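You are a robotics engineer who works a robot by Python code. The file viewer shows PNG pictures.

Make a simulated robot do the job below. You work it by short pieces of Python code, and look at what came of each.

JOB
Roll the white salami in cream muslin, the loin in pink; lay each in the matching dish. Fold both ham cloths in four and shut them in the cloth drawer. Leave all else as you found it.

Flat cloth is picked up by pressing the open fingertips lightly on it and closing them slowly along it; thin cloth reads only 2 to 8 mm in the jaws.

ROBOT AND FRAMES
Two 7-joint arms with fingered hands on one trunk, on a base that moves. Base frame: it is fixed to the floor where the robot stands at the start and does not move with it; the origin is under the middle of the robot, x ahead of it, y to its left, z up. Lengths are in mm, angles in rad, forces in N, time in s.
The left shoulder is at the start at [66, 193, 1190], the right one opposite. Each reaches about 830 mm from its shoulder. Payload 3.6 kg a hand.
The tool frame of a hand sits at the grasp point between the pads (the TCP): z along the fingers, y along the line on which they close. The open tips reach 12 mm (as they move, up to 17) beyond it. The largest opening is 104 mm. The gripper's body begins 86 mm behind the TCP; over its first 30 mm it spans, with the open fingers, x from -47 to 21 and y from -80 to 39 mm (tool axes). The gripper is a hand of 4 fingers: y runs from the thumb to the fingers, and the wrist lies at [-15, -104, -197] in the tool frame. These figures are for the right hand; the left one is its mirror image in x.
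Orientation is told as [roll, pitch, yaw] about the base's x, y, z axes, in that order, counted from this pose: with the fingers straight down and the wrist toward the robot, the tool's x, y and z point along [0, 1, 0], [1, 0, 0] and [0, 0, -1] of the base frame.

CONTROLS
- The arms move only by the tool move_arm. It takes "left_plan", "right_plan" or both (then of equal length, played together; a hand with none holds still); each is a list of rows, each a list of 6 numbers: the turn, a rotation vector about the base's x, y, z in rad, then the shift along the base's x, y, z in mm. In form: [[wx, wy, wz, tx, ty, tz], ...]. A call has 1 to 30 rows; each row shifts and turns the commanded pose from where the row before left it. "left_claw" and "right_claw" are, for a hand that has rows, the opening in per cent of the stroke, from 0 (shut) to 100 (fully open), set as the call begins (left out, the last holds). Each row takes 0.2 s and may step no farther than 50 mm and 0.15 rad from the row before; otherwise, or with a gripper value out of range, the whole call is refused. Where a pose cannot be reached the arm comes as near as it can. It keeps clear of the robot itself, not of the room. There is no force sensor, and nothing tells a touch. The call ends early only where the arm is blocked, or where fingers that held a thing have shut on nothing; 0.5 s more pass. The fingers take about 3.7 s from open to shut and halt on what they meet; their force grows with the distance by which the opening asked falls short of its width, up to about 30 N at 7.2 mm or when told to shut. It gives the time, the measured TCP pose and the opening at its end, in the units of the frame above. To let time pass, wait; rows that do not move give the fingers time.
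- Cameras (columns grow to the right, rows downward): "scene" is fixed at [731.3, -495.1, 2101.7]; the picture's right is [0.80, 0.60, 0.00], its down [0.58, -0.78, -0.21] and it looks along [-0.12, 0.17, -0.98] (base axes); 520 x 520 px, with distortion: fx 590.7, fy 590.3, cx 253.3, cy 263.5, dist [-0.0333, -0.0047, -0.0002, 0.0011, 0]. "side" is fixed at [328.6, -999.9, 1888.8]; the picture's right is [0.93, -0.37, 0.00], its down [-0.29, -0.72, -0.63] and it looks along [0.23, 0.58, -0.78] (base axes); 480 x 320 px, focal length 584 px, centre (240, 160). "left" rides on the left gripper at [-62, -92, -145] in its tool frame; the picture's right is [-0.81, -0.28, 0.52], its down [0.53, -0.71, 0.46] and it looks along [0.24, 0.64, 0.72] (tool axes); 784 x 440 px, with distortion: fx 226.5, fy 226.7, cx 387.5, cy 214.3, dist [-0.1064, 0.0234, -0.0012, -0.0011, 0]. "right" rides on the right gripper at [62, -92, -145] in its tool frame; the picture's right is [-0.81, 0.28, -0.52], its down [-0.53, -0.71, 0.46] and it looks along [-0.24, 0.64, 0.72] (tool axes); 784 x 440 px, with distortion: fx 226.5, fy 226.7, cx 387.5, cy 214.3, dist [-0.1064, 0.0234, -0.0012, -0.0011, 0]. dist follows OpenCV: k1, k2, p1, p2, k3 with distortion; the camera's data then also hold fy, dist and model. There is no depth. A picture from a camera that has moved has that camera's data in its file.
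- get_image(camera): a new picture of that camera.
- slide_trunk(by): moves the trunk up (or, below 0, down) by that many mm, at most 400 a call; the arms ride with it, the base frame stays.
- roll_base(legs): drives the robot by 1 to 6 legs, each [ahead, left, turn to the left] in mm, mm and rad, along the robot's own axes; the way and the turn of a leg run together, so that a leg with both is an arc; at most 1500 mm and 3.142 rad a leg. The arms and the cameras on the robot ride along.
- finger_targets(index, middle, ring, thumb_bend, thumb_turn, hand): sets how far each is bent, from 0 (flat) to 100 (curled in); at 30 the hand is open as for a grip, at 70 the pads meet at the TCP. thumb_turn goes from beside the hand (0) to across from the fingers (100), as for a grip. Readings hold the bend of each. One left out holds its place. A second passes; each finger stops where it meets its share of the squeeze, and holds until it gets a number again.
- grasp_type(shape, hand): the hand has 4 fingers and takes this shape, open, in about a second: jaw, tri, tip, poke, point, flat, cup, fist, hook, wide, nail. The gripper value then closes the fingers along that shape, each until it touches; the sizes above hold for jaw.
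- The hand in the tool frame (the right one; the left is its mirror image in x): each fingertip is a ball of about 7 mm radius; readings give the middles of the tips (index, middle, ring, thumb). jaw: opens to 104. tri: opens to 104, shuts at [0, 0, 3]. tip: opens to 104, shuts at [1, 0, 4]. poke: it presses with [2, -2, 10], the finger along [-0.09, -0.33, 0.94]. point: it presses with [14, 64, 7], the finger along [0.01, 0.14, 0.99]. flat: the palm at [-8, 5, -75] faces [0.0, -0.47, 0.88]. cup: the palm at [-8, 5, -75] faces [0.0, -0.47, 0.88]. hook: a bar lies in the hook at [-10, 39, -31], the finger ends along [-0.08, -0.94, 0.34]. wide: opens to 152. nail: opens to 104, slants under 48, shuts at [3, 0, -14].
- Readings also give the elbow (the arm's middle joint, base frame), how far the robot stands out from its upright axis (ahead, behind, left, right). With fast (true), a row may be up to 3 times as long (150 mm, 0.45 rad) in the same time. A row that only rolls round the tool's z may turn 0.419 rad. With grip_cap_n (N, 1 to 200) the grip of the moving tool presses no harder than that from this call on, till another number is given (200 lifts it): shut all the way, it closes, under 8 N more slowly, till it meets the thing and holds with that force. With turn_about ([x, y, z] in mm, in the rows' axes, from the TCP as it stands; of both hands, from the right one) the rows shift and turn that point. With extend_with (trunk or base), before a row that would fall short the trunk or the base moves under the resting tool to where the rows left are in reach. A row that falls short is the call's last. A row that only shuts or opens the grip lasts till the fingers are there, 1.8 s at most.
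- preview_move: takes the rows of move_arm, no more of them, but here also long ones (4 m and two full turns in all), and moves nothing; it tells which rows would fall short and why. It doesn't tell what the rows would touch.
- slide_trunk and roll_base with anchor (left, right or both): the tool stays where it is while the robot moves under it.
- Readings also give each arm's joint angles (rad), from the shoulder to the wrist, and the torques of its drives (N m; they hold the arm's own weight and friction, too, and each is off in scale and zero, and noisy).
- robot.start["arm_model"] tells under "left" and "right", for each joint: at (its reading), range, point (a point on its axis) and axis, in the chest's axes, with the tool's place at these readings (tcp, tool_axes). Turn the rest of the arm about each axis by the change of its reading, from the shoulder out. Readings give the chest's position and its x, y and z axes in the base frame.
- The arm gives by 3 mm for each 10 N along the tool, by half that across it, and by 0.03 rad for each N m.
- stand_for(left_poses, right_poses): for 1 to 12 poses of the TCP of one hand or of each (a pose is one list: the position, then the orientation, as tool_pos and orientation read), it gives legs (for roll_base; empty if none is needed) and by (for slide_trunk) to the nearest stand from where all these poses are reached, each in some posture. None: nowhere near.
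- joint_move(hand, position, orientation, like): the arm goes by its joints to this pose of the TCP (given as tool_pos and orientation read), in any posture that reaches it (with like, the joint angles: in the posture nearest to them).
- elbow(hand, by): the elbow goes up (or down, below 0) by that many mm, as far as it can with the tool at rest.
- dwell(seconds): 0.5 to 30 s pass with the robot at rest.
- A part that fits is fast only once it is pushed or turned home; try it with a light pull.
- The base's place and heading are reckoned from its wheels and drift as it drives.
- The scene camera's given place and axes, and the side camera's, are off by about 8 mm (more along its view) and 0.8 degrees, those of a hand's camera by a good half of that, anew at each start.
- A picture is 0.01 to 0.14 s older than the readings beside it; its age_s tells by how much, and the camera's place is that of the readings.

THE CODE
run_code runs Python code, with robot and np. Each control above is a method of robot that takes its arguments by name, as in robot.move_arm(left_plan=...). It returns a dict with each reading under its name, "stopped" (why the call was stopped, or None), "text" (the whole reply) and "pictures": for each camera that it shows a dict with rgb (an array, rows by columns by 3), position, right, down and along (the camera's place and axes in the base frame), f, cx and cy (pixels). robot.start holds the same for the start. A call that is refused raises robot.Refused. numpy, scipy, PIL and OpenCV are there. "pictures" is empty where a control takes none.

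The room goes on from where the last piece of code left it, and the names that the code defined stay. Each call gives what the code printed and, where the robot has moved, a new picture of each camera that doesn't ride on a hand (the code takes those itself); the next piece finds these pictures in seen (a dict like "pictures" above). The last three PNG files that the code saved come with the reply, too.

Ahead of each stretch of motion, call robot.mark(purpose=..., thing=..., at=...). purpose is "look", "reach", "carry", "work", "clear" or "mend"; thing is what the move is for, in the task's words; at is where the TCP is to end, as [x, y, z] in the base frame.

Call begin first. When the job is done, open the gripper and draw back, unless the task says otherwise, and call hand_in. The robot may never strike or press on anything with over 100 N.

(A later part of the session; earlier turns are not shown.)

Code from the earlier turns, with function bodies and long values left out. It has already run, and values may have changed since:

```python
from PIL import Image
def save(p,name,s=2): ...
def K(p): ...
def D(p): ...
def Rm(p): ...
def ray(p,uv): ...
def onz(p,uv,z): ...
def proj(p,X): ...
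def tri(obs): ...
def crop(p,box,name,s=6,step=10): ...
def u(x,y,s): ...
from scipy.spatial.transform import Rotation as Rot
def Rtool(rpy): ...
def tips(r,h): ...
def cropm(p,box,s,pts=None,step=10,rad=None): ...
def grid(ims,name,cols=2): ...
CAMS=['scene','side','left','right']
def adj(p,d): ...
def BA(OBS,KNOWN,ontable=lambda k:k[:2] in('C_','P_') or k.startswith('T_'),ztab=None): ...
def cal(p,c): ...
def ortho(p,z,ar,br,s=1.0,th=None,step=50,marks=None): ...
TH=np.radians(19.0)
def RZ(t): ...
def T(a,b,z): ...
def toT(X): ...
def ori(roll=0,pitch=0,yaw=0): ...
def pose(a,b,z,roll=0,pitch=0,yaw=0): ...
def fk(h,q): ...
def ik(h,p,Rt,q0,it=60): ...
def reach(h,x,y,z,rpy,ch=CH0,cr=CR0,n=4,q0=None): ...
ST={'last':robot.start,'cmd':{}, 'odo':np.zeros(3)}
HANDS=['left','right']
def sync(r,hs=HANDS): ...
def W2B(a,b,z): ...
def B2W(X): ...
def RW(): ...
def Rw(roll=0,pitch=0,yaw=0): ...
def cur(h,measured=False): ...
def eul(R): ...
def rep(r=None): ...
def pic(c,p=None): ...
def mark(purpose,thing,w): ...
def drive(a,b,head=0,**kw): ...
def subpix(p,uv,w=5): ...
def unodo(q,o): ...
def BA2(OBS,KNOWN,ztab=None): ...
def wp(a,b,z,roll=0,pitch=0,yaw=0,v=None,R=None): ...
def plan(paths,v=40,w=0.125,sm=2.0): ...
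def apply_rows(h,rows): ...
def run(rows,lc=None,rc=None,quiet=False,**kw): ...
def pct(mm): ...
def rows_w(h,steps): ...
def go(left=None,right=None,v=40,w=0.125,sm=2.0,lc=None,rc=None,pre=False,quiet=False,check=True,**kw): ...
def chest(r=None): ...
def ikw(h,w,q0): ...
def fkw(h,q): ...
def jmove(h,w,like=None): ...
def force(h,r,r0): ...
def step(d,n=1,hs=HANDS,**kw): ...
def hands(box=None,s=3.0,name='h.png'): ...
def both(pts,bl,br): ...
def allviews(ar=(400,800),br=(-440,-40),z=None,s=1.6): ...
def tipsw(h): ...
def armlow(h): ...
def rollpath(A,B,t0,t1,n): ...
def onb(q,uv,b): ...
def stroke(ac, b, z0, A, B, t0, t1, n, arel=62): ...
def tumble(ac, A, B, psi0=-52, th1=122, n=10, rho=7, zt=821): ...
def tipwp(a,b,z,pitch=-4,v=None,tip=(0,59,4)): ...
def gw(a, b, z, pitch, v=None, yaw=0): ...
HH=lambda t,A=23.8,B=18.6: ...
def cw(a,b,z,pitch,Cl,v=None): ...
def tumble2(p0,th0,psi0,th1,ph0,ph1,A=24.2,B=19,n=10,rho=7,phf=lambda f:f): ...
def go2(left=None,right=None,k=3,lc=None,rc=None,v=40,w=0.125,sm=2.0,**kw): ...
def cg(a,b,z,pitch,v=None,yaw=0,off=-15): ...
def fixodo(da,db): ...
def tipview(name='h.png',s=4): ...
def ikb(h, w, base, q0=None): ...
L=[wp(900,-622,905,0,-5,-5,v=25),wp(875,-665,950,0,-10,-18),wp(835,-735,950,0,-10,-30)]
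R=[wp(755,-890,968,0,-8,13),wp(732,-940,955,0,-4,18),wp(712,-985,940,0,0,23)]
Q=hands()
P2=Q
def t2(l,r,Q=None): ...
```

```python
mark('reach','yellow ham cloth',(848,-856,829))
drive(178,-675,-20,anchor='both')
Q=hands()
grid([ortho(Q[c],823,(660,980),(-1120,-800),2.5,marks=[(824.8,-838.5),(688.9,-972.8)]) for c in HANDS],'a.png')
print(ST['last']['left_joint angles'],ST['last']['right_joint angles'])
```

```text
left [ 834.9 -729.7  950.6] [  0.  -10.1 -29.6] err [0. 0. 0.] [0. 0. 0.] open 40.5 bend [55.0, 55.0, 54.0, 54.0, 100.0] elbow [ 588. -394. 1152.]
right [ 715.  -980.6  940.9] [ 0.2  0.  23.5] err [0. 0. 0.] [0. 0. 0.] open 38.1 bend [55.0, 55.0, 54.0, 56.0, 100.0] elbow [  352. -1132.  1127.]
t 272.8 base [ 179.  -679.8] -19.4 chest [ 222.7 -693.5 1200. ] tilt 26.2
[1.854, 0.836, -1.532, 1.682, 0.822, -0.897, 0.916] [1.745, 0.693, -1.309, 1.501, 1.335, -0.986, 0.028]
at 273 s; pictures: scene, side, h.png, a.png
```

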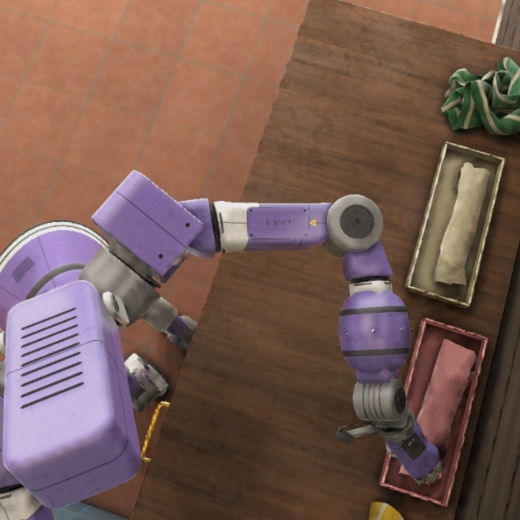

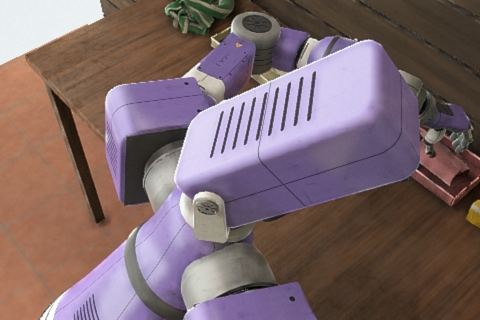

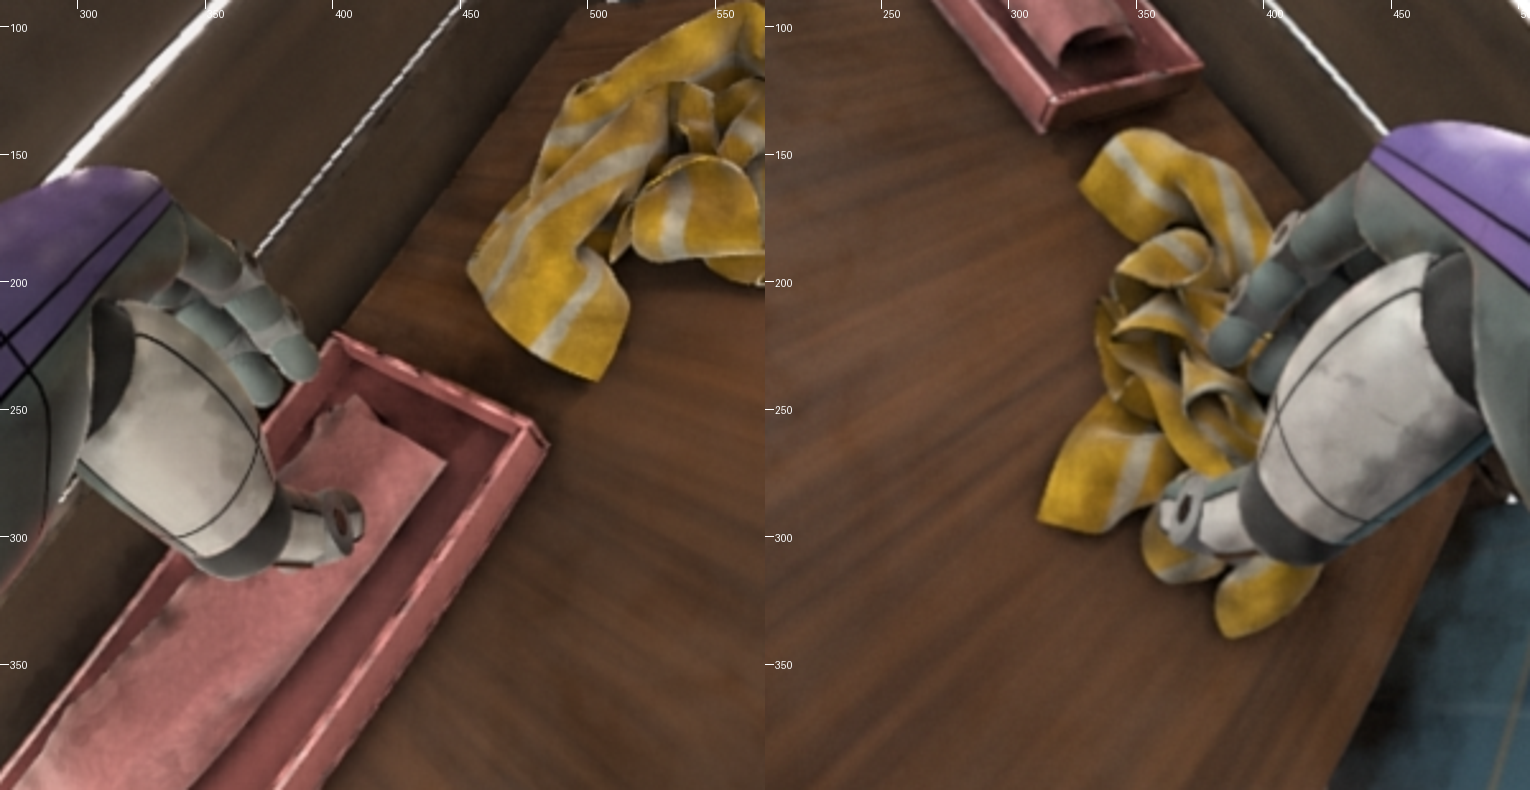

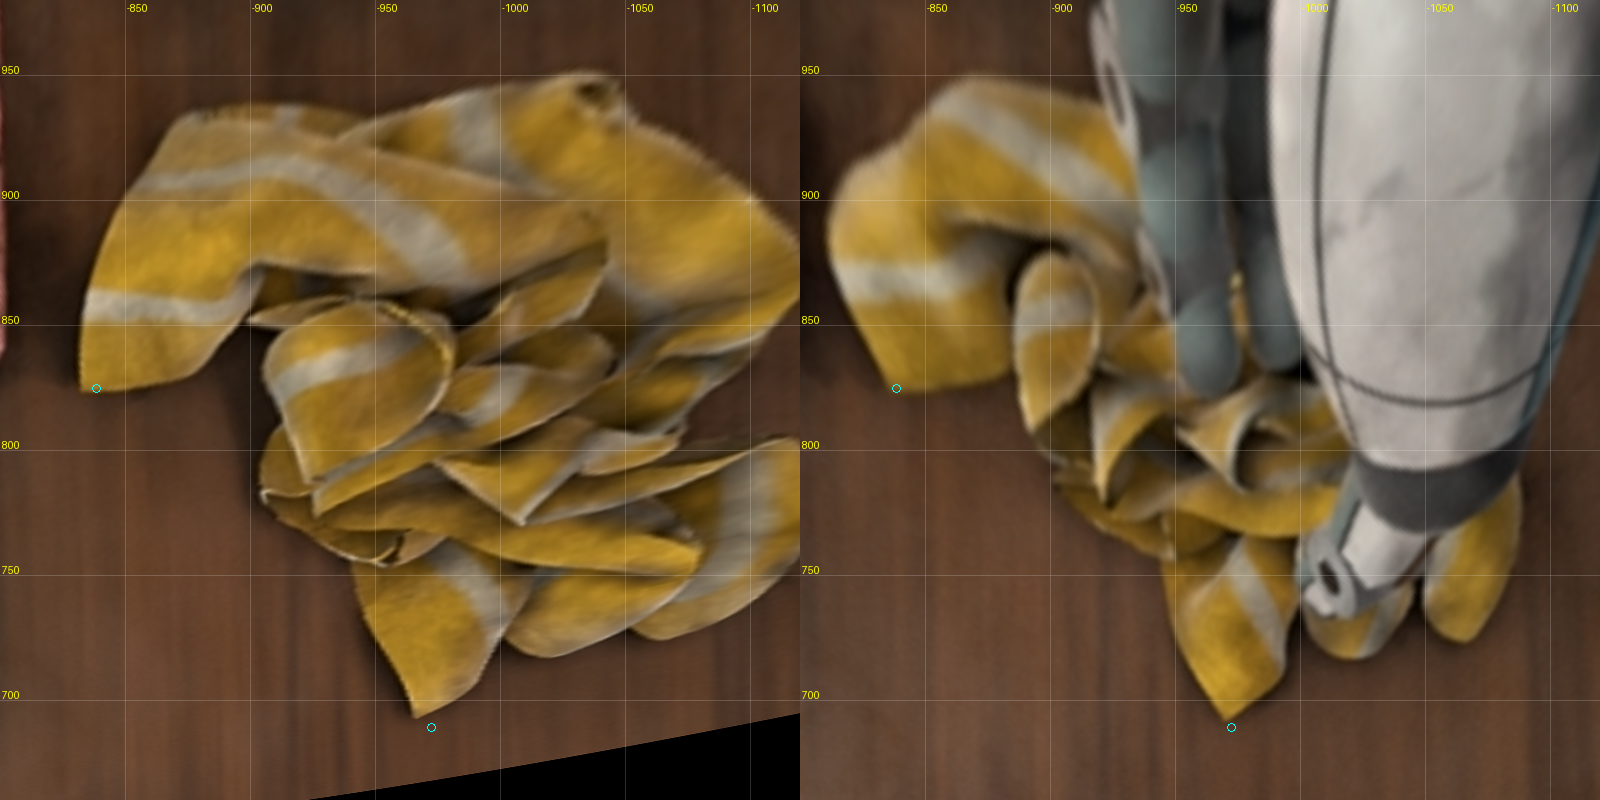

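```python
fixodo(1.5,4.0)
L=[wp(842,-800,935,0,-6,-20),wp(846,-850,905,0,0,-10),wp(846,-856,882,0,0.7,-8,v=20)]
R=[wp(710,-982,910,0,0,18),wp(708,-978,880,0,0,13),wp(709,-977,855,0,0.7,12,v=20)]
go(left=L,right=R,lc=32,rc=28)
Q=tipview()
print(tipsw('left').round(),tipsw('right').round())
grid([ortho(Q['left'],823,(770,950),(-940,-780),4,marks=tipsw('left'),step=20),ortho(Q['right'],823,(640,820),(-1060,-900),4,marks=tipsw('right'),step=20)],'a.png')
```

```text
left [ 846.  -856.4  882.1] [ 0.   0.8 -7.9] err [ 0.  -0.4  0.1] [0.  0.1 0.1] open 32.1 bend [57.0, 57.0, 57.0, 57.0, 100.0] elbow [ 603. -580. 1123.]
right [ 708.5 -977.4  854.6] [-0.   0.6 12.1] err [-0.5 -0.4 -0.4] [ 0.  -0.1  0.1] open 27.5 bend [59.0, 59.0, 59.0, 60.0, 100.0] elbow [  347. -1125.  1086.]
t 274.6 base [ 177.4 -683.9] -19.3 chest [ 221.3 -697.7 1199.4] tilt 26.2
[[ 869. -865.  877.]
 [ 871. -849.  878.]
 [ 873. -832.  882.]
 [ 821. -853.  879.]] [[  728.  -967.   850.]
 [  732.  -984.   851.]
 [  736. -1000.   854.]
 [  687.  -982.   851.]]
at 275 s; pictures: scene, side, h.png, a.png
```

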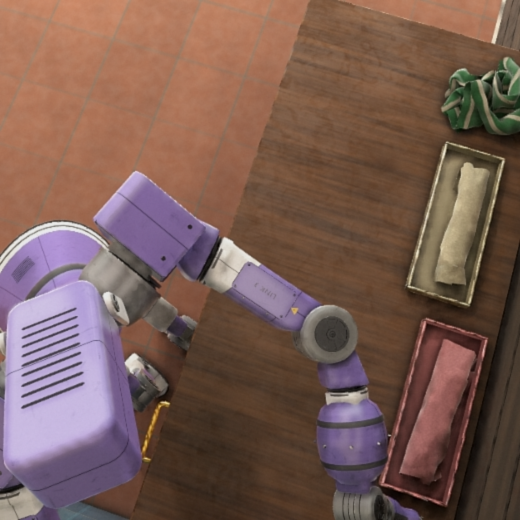

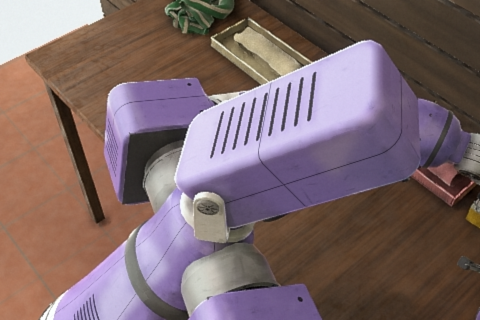

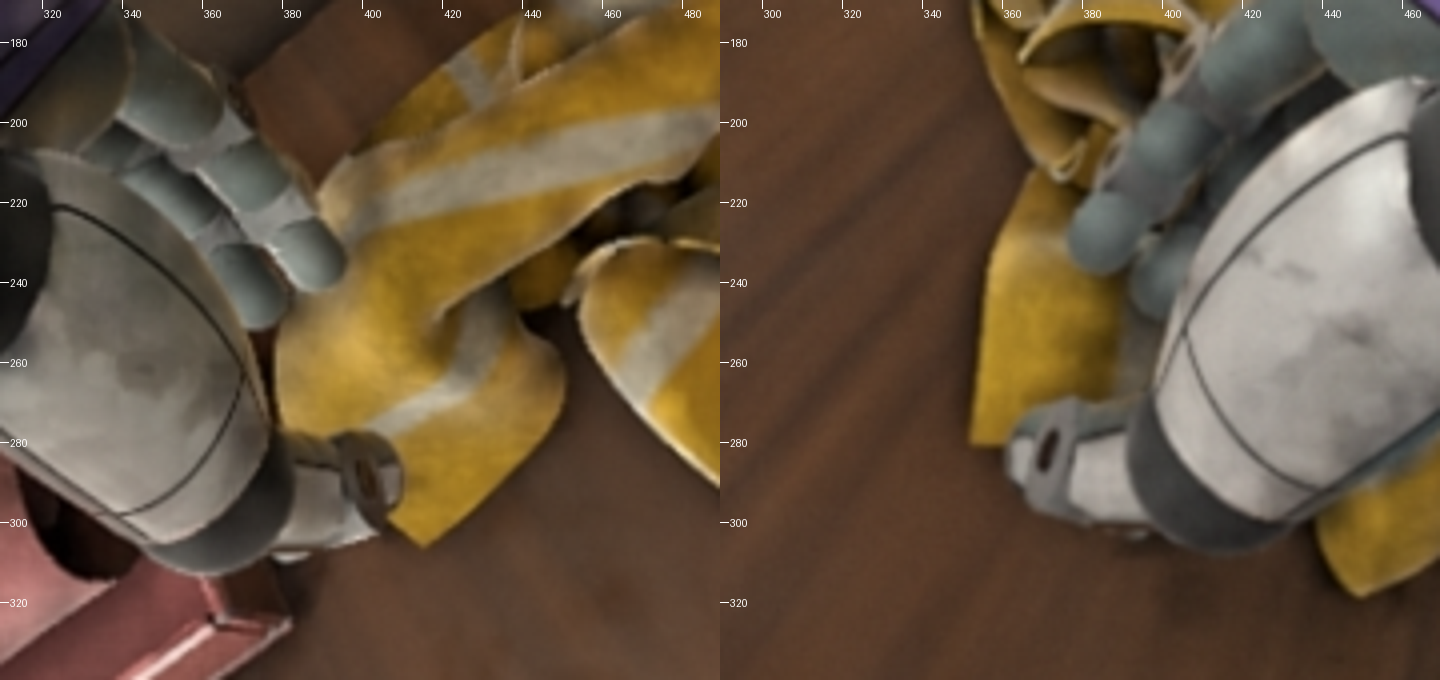

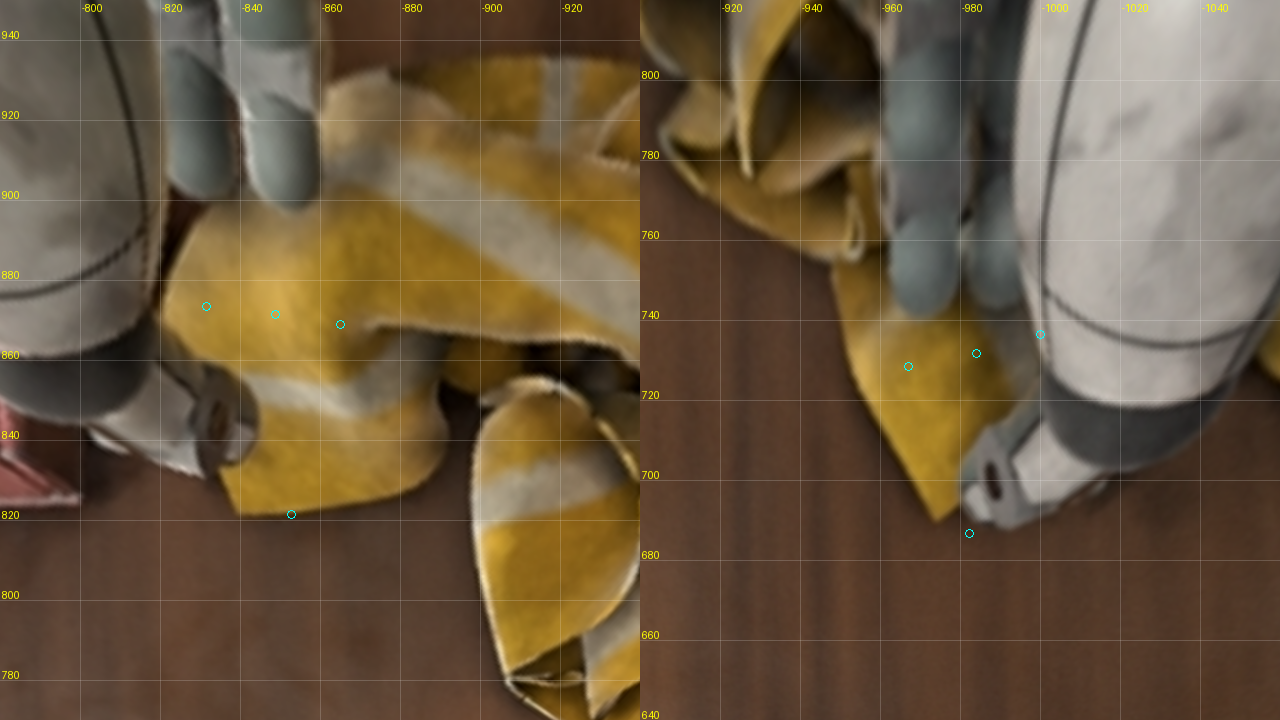

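```python
r0=ST['last']
L=[wp(847,-857,858,0,0.7,-8,v=12),wp(848,-857,840,0,0.7,-8,v=10),wp(848,-857,829.5,0,0.7,-8,v=6)]
R=[wp(714,-977,842,0,0.7,12,v=12),wp(724,-977,837,0,0.7,12,v=10),wp(724,-977,829.5,0,0.7,12,v=6)]
r=go(left=L,right=R)
print([force(h,r,r0).round(1) for h in HANDS])
Q=tipview()
print(tipsw('left').round(),tipsw('right').round())
```

```text
left [ 848.5 -857.2  832.4] [-0.1  0.4 -8. ] err [ 0.5 -0.2  2.9] [-0.2 -0.3 -0. ] open 33.2 bend [58.0, 57.0, 57.0, 57.0, 100.0] elbow [ 592. -594. 1097.]
right [ 724.  -976.6  831.9] [-0.1  0.2 12.1] err [0.  0.4 2.4] [-0.  -0.5  0.1] open 27.8 bend [59.0, 59.0, 59.0, 60.0, 100.0] elbow [  359. -1111.  1078.]
t 276.7 base [ 177.5 -683.8] -19.3 chest [ 220.3 -697.1 1200.2] tilt 26.1
[array([1. , 1.3, 7.3]), array([2.8, 0.1, 3.5])]
[[ 870. -866.  828.]
 [ 874. -850.  828.]
 [ 876. -832.  832.]
 [ 824. -854.  829.]] [[ 743. -967.  828.]
 [ 747. -983.  828.]
 [ 752. -999.  832.]
 [ 702. -982.  828.]]
at 277 s; pictures: scene, side, h.png
```

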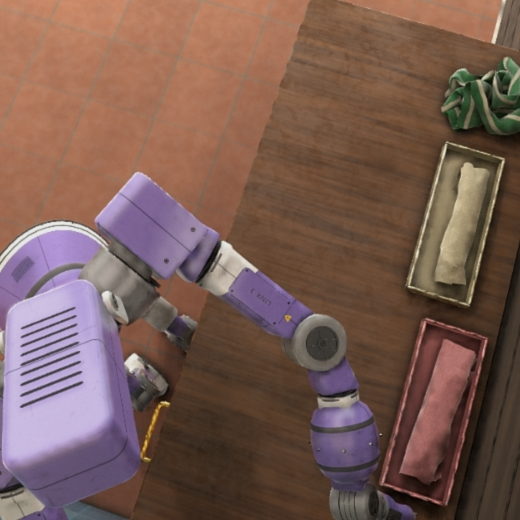

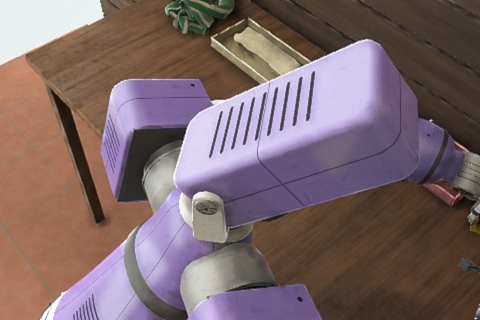

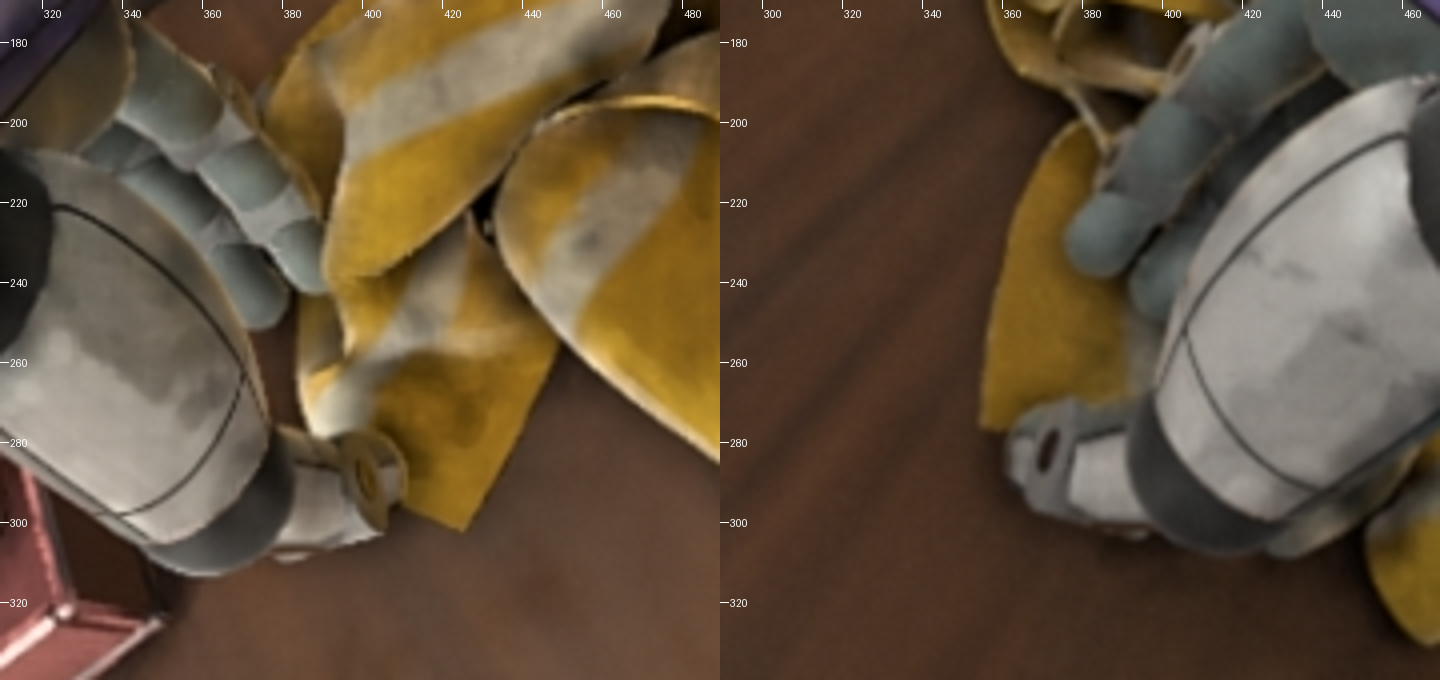

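```python
grid([ortho(Q['left'],823,(770,950),(-940,-780),4,marks=tipsw('left'),step=20),ortho(Q['right'],823,(770,950),(-940,-780),4,marks=tipsw('left'),step=20)],'a.png')
pt=proj(Q['right'],[T(848,-857,830)])[0];print(pt)
grid([cropm(Q['left'],(350,190,470,320),6,step=10),cropm(Q['right'],(int(pt[0])-60,int(pt[1])-65,int(pt[0])+60,int(pt[1])+65),6,step=10)],'h.png')
```

```text
[356.3 101.1]
at 277 s; pictures: a.png, h.png
```

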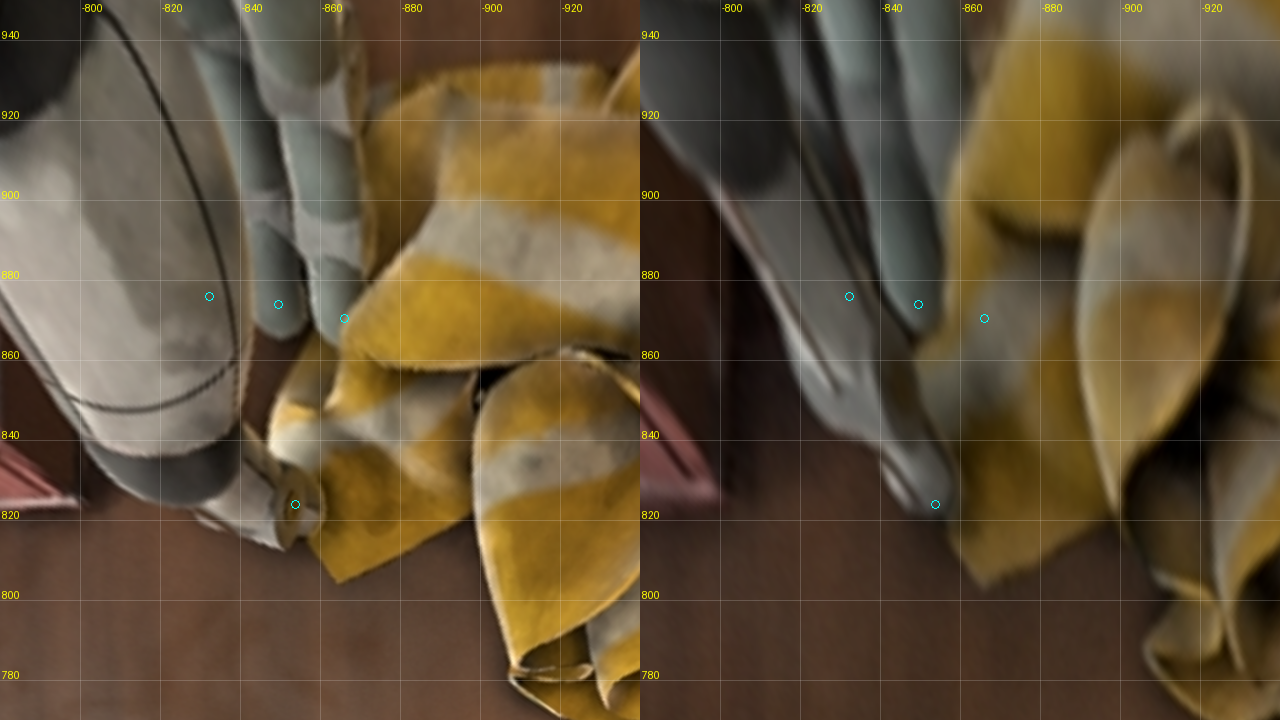

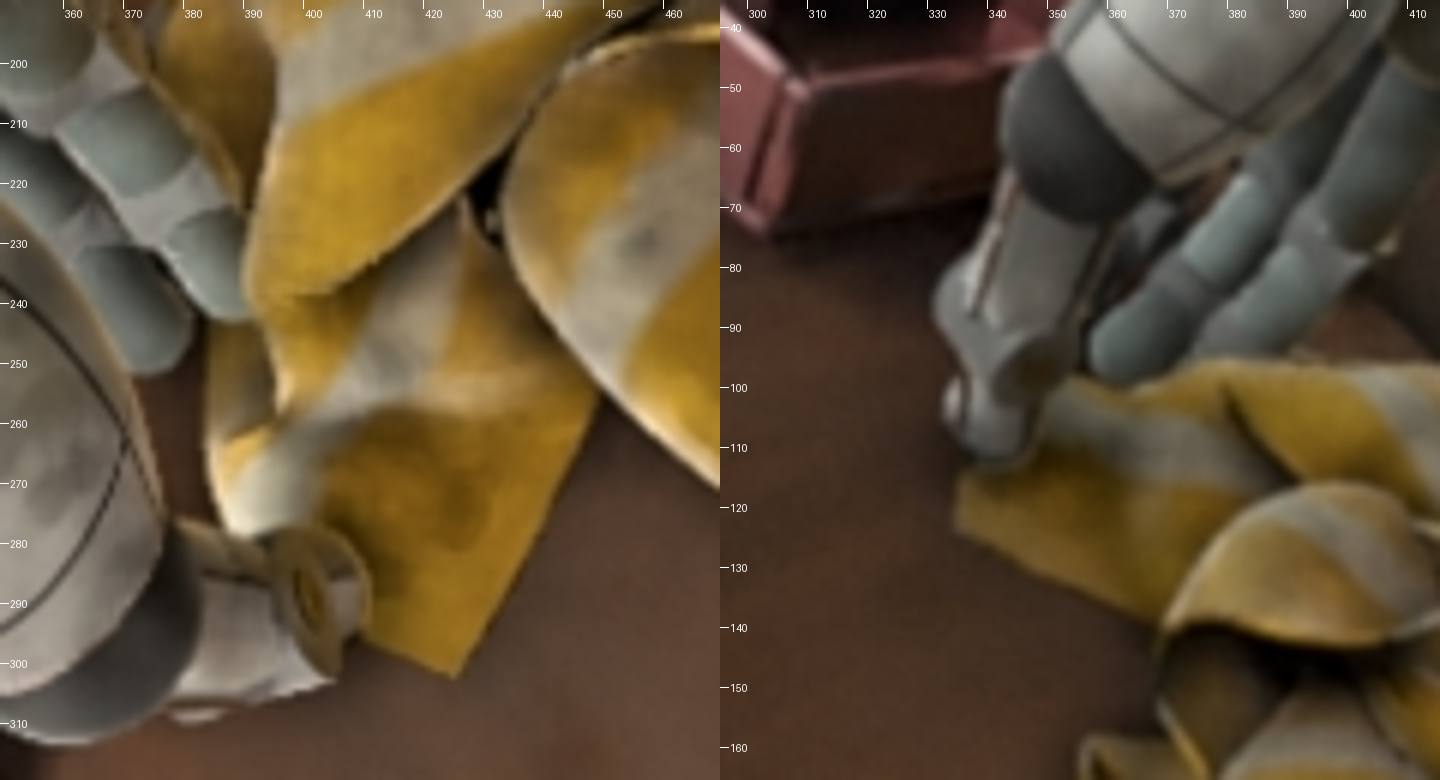

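```python
e=np.array([np.cos(np.radians(12)),np.sin(np.radians(12)),0])
r=run({'left':rows_w('left',[(0,-0.4,0)]*9),'right':rows_w('right',[tuple(e*1.0+[0,0,-0.1])]*7+[(0,0,0)]*2)},lc=0,rc=0,grip_cap_n=200)
Q=tipview()
```

```text
left [ 847.5 -860.9  833. ] [-0.1  0.5 -8.1] err [-0.5 -0.3  3.5] [-0.1 -0.2 -0.1] open 0.0 bend [69.0, 71.0, 72.0, 70.0, 100.0] elbow [ 591. -599. 1097.]
right [ 730.9 -975.8  832.5] [-0.   0.4 12.1] err [ 0.  -0.2  3.7] [ 0.1 -0.3  0.1] open 0.0 bend [65.0, 74.0, 72.0, 70.0, 100.0] elbow [  365. -1106.  1078.]
t 279.0 base [ 177.4 -683.9] -19.4 chest [ 219.9 -697.2 1200.1] tilt 26.1
at 279 s; pictures: scene, side, h.png
```

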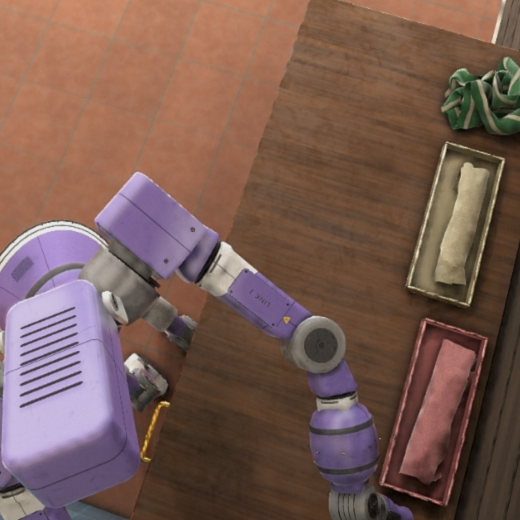

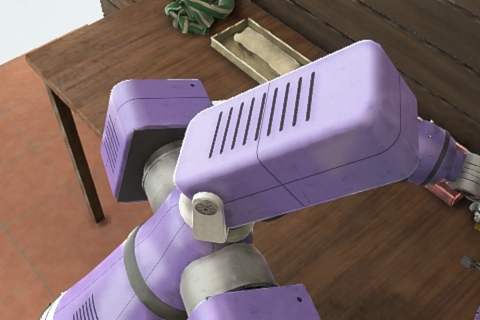

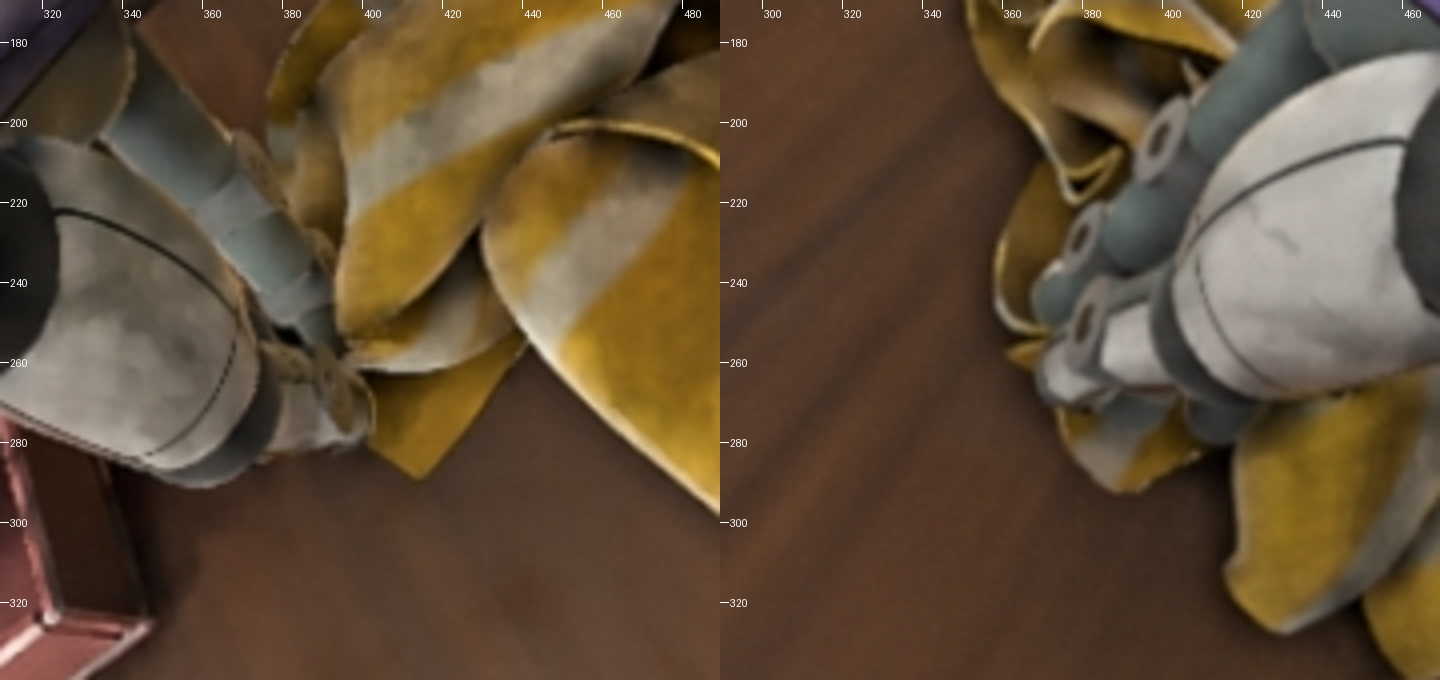

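```python
mark('carry','yellow ham cloth',(560,-500,1150))
L=[wp(845,-861,860,0,0,-8,v=15),wp(800,-840,940,0,-5,-12,v=30)]
R=[wp(728,-976,860,0,0,12,v=15),wp(680,-975,940,0,-5,5,v=30)]
r=go(left=L,right=R)
Q=hands()
```

```text
left [ 800.  -839.7  940.3] [ -0.1  -5.1 -12.1] err [0.  0.3 0.3] [-0.1 -0.1 -0.1] open 0.0 bend [69.0, 71.0, 72.0, 70.0, 100.0] elbow [ 612. -519. 1146.]
right [ 680.3 -975.4  939.8] [-0.1 -5.1  5.1] err [ 0.3 -0.4 -0.2] [-0.1 -0.1  0.1] open 0.0 bend [65.0, 73.0, 72.0, 70.0, 100.0] elbow [  315. -1154.  1115.]
t 281.2 base [ 177.4 -683.9] -19.3 chest [ 221.  -697.5 1200.8] tilt 26.1
at 282 s; pictures: scene, side, h.png
```

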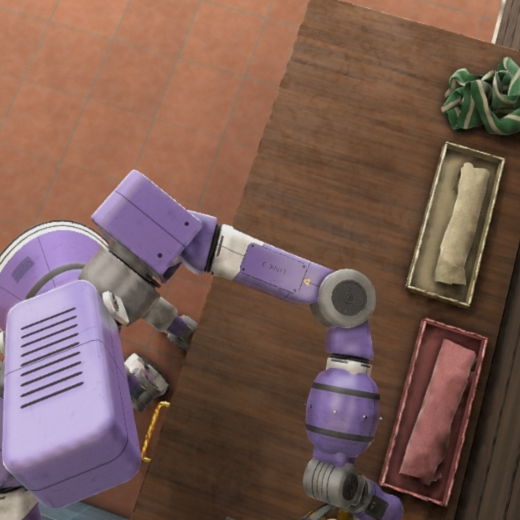

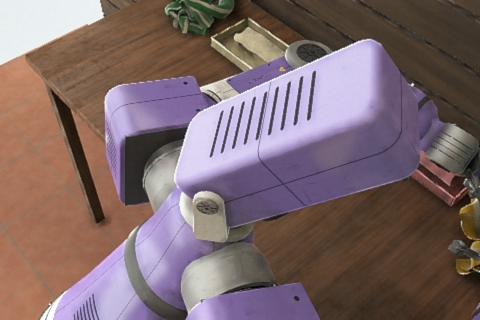

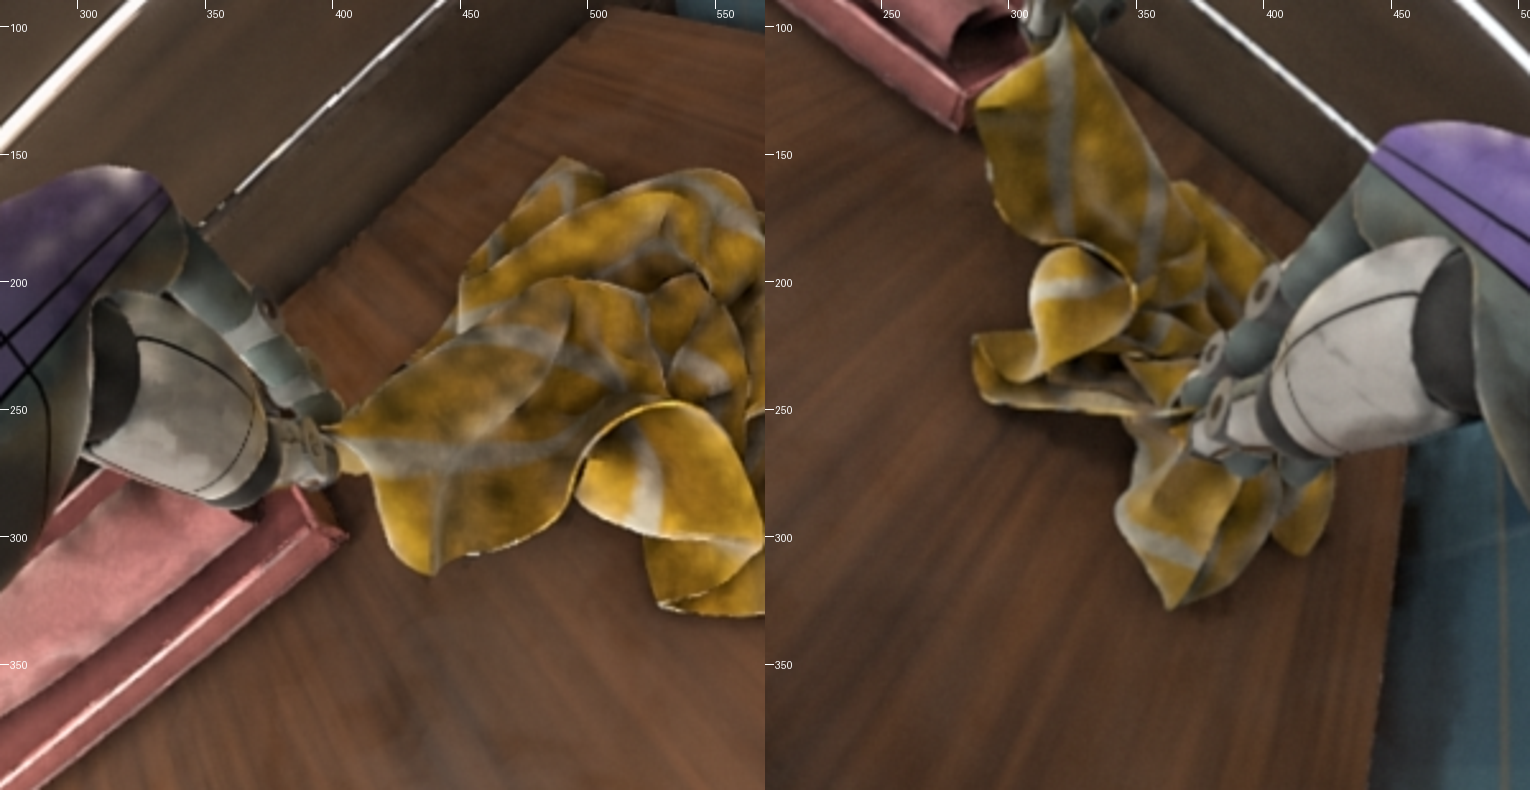

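```python
x,y,t=ST['last']['robot x, y, heading']
q0=np.array([1.7,0.7,-1.3,1.5,1.0,-0.9,0.6])
for yaw in [10,45]:
  for pitch in [-10,-30,-50,-70]:
    s=''
    for z in [1050,1150,1250,1350]:
        s+=f' | z{z}:'
        for xx in [400,480,560,640]:
            q,ep,er,P=ikb('right',wp(xx,-190,z,R=Rw(0,0,0)) [:1]+(Rot.from_euler('y',pitch,degrees=True).as_matrix()@Rw(0,0,yaw),),(0,0,0),q0)
            s+=' '+('%d'%xx if ep<2 and er<.01 else '---')+('*' if q[1]>1.45 else ' ')
    print(yaw,pitch,s)
```

```text
10 -10  | z1050: ---  480  560  640  | z1150: ---  480  560  640  | z1250: 400  480  560  640  | z1350: 400  480  560  640 
10 -30  | z1050: ---  ---  560  640  | z1150: ---  ---  560  640  | z1250: ---  480  560  640  | z1350: 400  480  560  640 
10 -50  | z1050: ---  ---  560  640  | z1150: ---* ---  560  640  | z1250: ---  ---  560  640  | z1350: ---  480  560  640 
10 -70  | z1050: ---  480  560  640  | z1150: ---  ---  560  640  | z1250: ---* ---  560  640  | z1350: ---  ---  560  640 
45 -10  | z1050: 400* 480  560  640  | z1150: 400  480  560  640  | z1250: 400  480  560  640  | z1350: 400  480  560  640 
45 -30  | z1050: ---* 480  560  640  | z1150: ---* 480  560  640  | z1250: 400  480  560  640  | z1350: 400  480  560  640 
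45 -50  | z1050: ---* 480* 560  640  | z1150: ---* ---* 560  640  | z1250: ---* 480  560  640  | z1350: 400  480  560  640 
45 -70  | z1050: ---* 480  560  640  | z1150: ---* ---* 560  640  | z1250: ---* ---* 560  640  | z1350: ---* 480  560  640
at 282 s; pictures: none, as the robot has not moved
```

```python
def drives(goals,**kw):
    x,y,t=ST['last']['robot x, y, heading'];legs=[]
    for a,b,head in goals:
        g=W2B(a,b,0);th=np.radians(head)+TH+ST['odo'][2]-t
        d=(RZ(t).T@(g-np.array([x,y,0])))[:2]
        if abs(th)>1e-3:
            V=np.array([[np.sin(th),-(1-np.cos(th))],[1-np.cos(th),np.sin(th)]])/th;d=np.linalg.solve(V,d)
        legs.append([float(d[0]),float(d[1]),float(th)]);x,y,t=g[0],g[1],t+th
    r=robot.roll_base(legs=legs,**kw);sync(r);rep(r);return r
r=drives([(75,-665,-18),(65,-600,0)])
Q=hands()
```

```text
left [ 703.4 -539.4  940.1] [-0.1 -5.   7. ] err [0. 0. 0.] [0. 0. 0.] open 0.0 bend [70.0, 71.0, 72.0, 70.0, 100.0] elbow [ 421. -299. 1146.]
right [ 634.5 -706.8  939.9] [-0.1 -5.  24.3] err [0. 0. 0.] [0. 0. 0.] open 0.0 bend [66.0, 73.0, 72.0, 70.0, 100.0] elbow [ 348. -996. 1115.]
t 288.1 base [  63.8 -595.9] -0.2 chest [ 109.7 -594.3 1200.8] tilt 24.7
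at 289 s; pictures: scene, side, h.png
```

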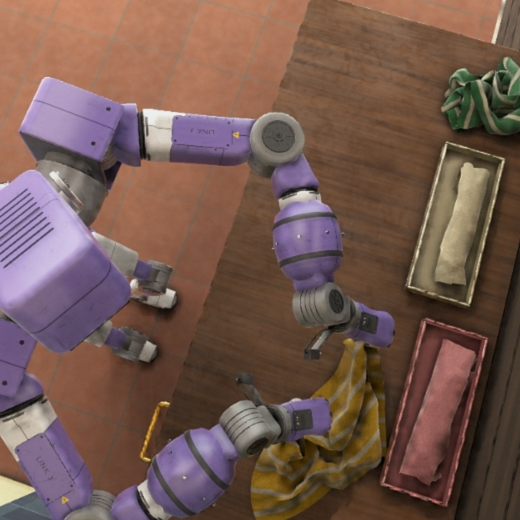

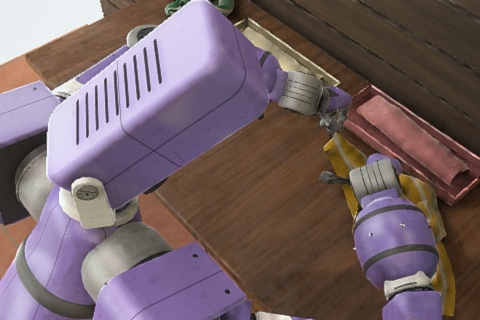

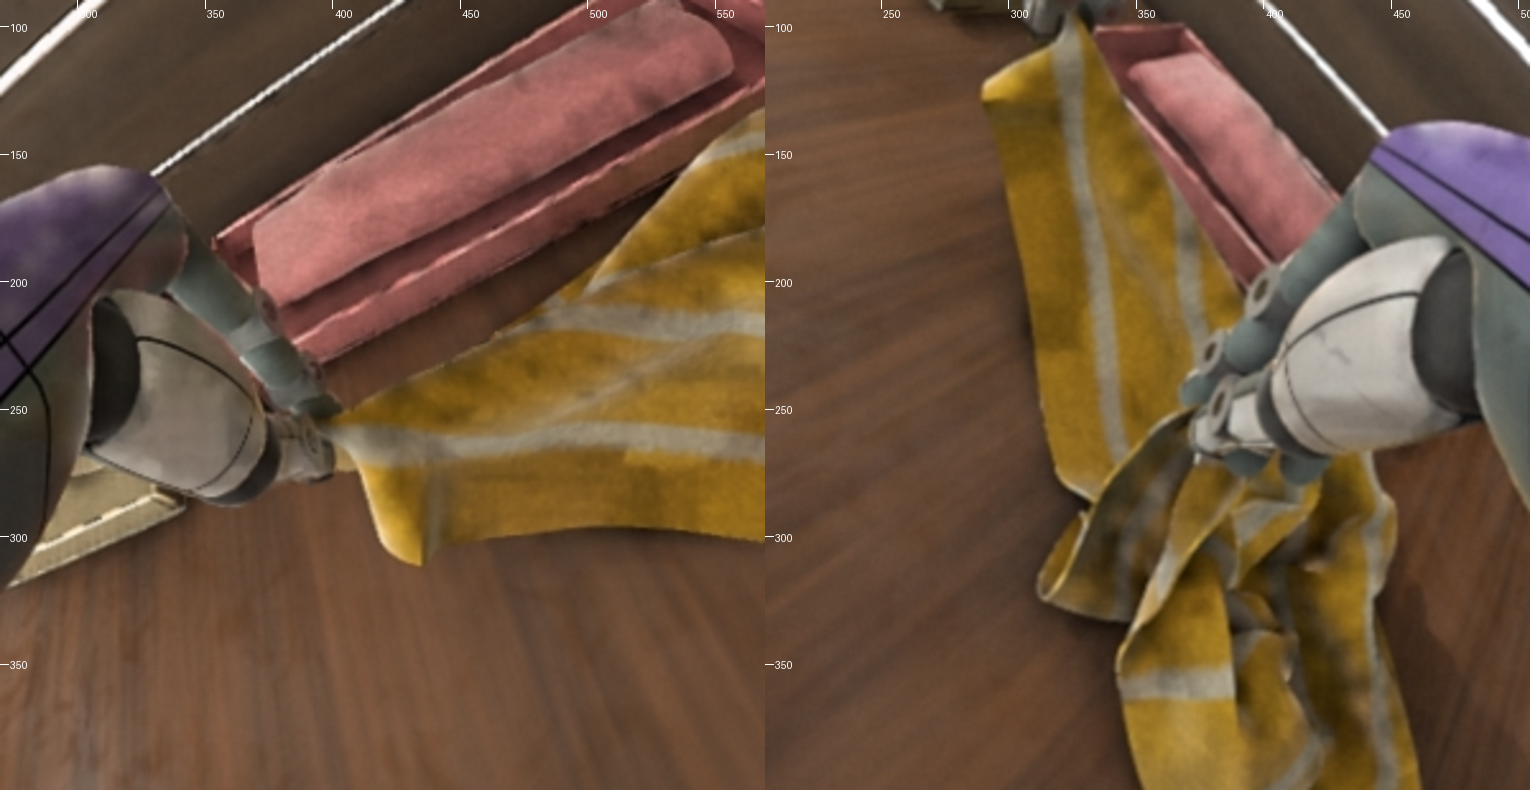

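```python
def Rp(pitch,yaw,roll=0): return Rot.from_euler('y',pitch,degrees=True).as_matrix()@Rot.from_euler('x',roll,degrees=True).as_matrix()@Rw(0,0,yaw)
def wq(a,b,z,pitch=0,yaw=0,v=None,roll=0): return wp(a,b,z,R=Rp(pitch,yaw,roll),v=v)
L=[wq(660,-490,1040,-10,0),wq(620,-425,1180,-15,-10)]
R=[wq(625,-735,1040,-10,40),wq(620,-765,1180,-15,55)]
r=go(left=L,right=R,v=35)
Q={c:pic(c) for c in CAMS}
grid([Image.fromarray(Q[c]['rgb']).resize((1176,660),Image.LANCZOS) for c in HANDS],'h.png',cols=1)
```

```text
left [ 619.8 -425.1 1179.6] [  2.6 -14.9 -10.1] err [-0.2 -0.1 -0.4] [-0.1 -0.1  0.2] open 0.0 bend [70.0, 71.0, 72.0, 70.0, 100.0] elbow [ 327. -164. 1240.]
right [ 619.8 -765.  1180.2] [-12.3  -8.7  55.7] err [-0.2  0.   0.2] [ 0.2 -0.  -0.2] open 0.0 bend [66.0, 73.0, 72.0, 70.0, 100.0] elbow [  333. -1022.  1213.]
t 295.2 base [  63.8 -595.7] -0.2 chest [ 109.7 -594.7 1201. ] tilt 24.6
at 296 s; pictures: scene, side, h.png
```

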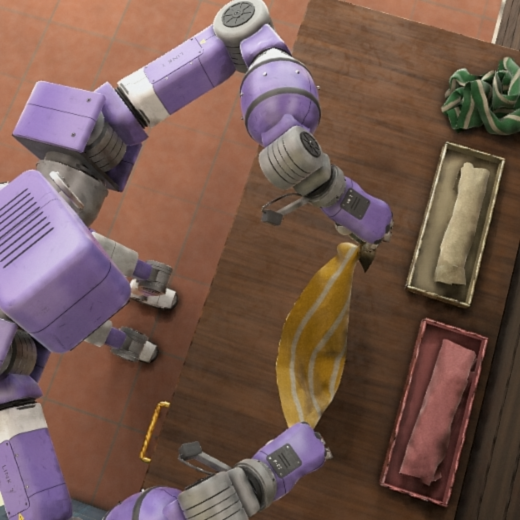

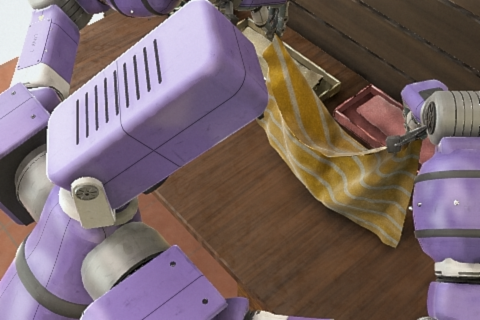

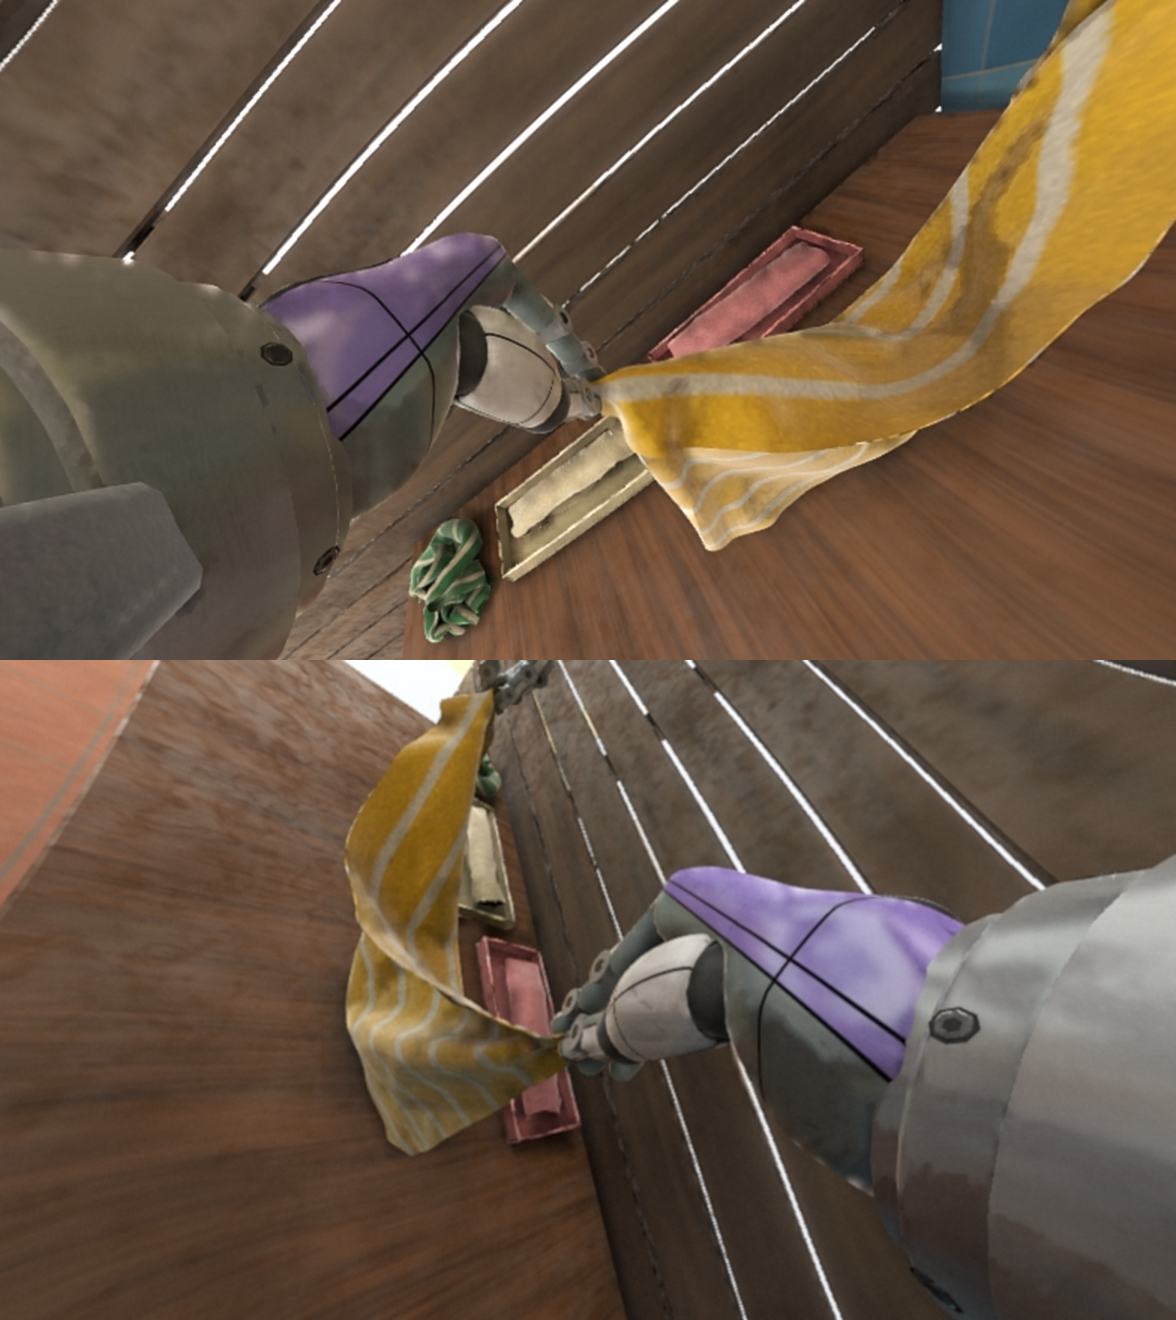

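```python
P3=Q
grid([cropm(Q['side'],(240,10,440,270),3.5,step=20),cropm(Q['right'],(210,0,410,350),2.6,step=20),cropm(Q['scene'],(250,210,400,450),3.6,step=20)],'h.png',cols=3)
cropm(Q['left'],(380,0,784,400),2.4,step=20).save('a.png')
```

```text
at 296 s; pictures: a.png
```

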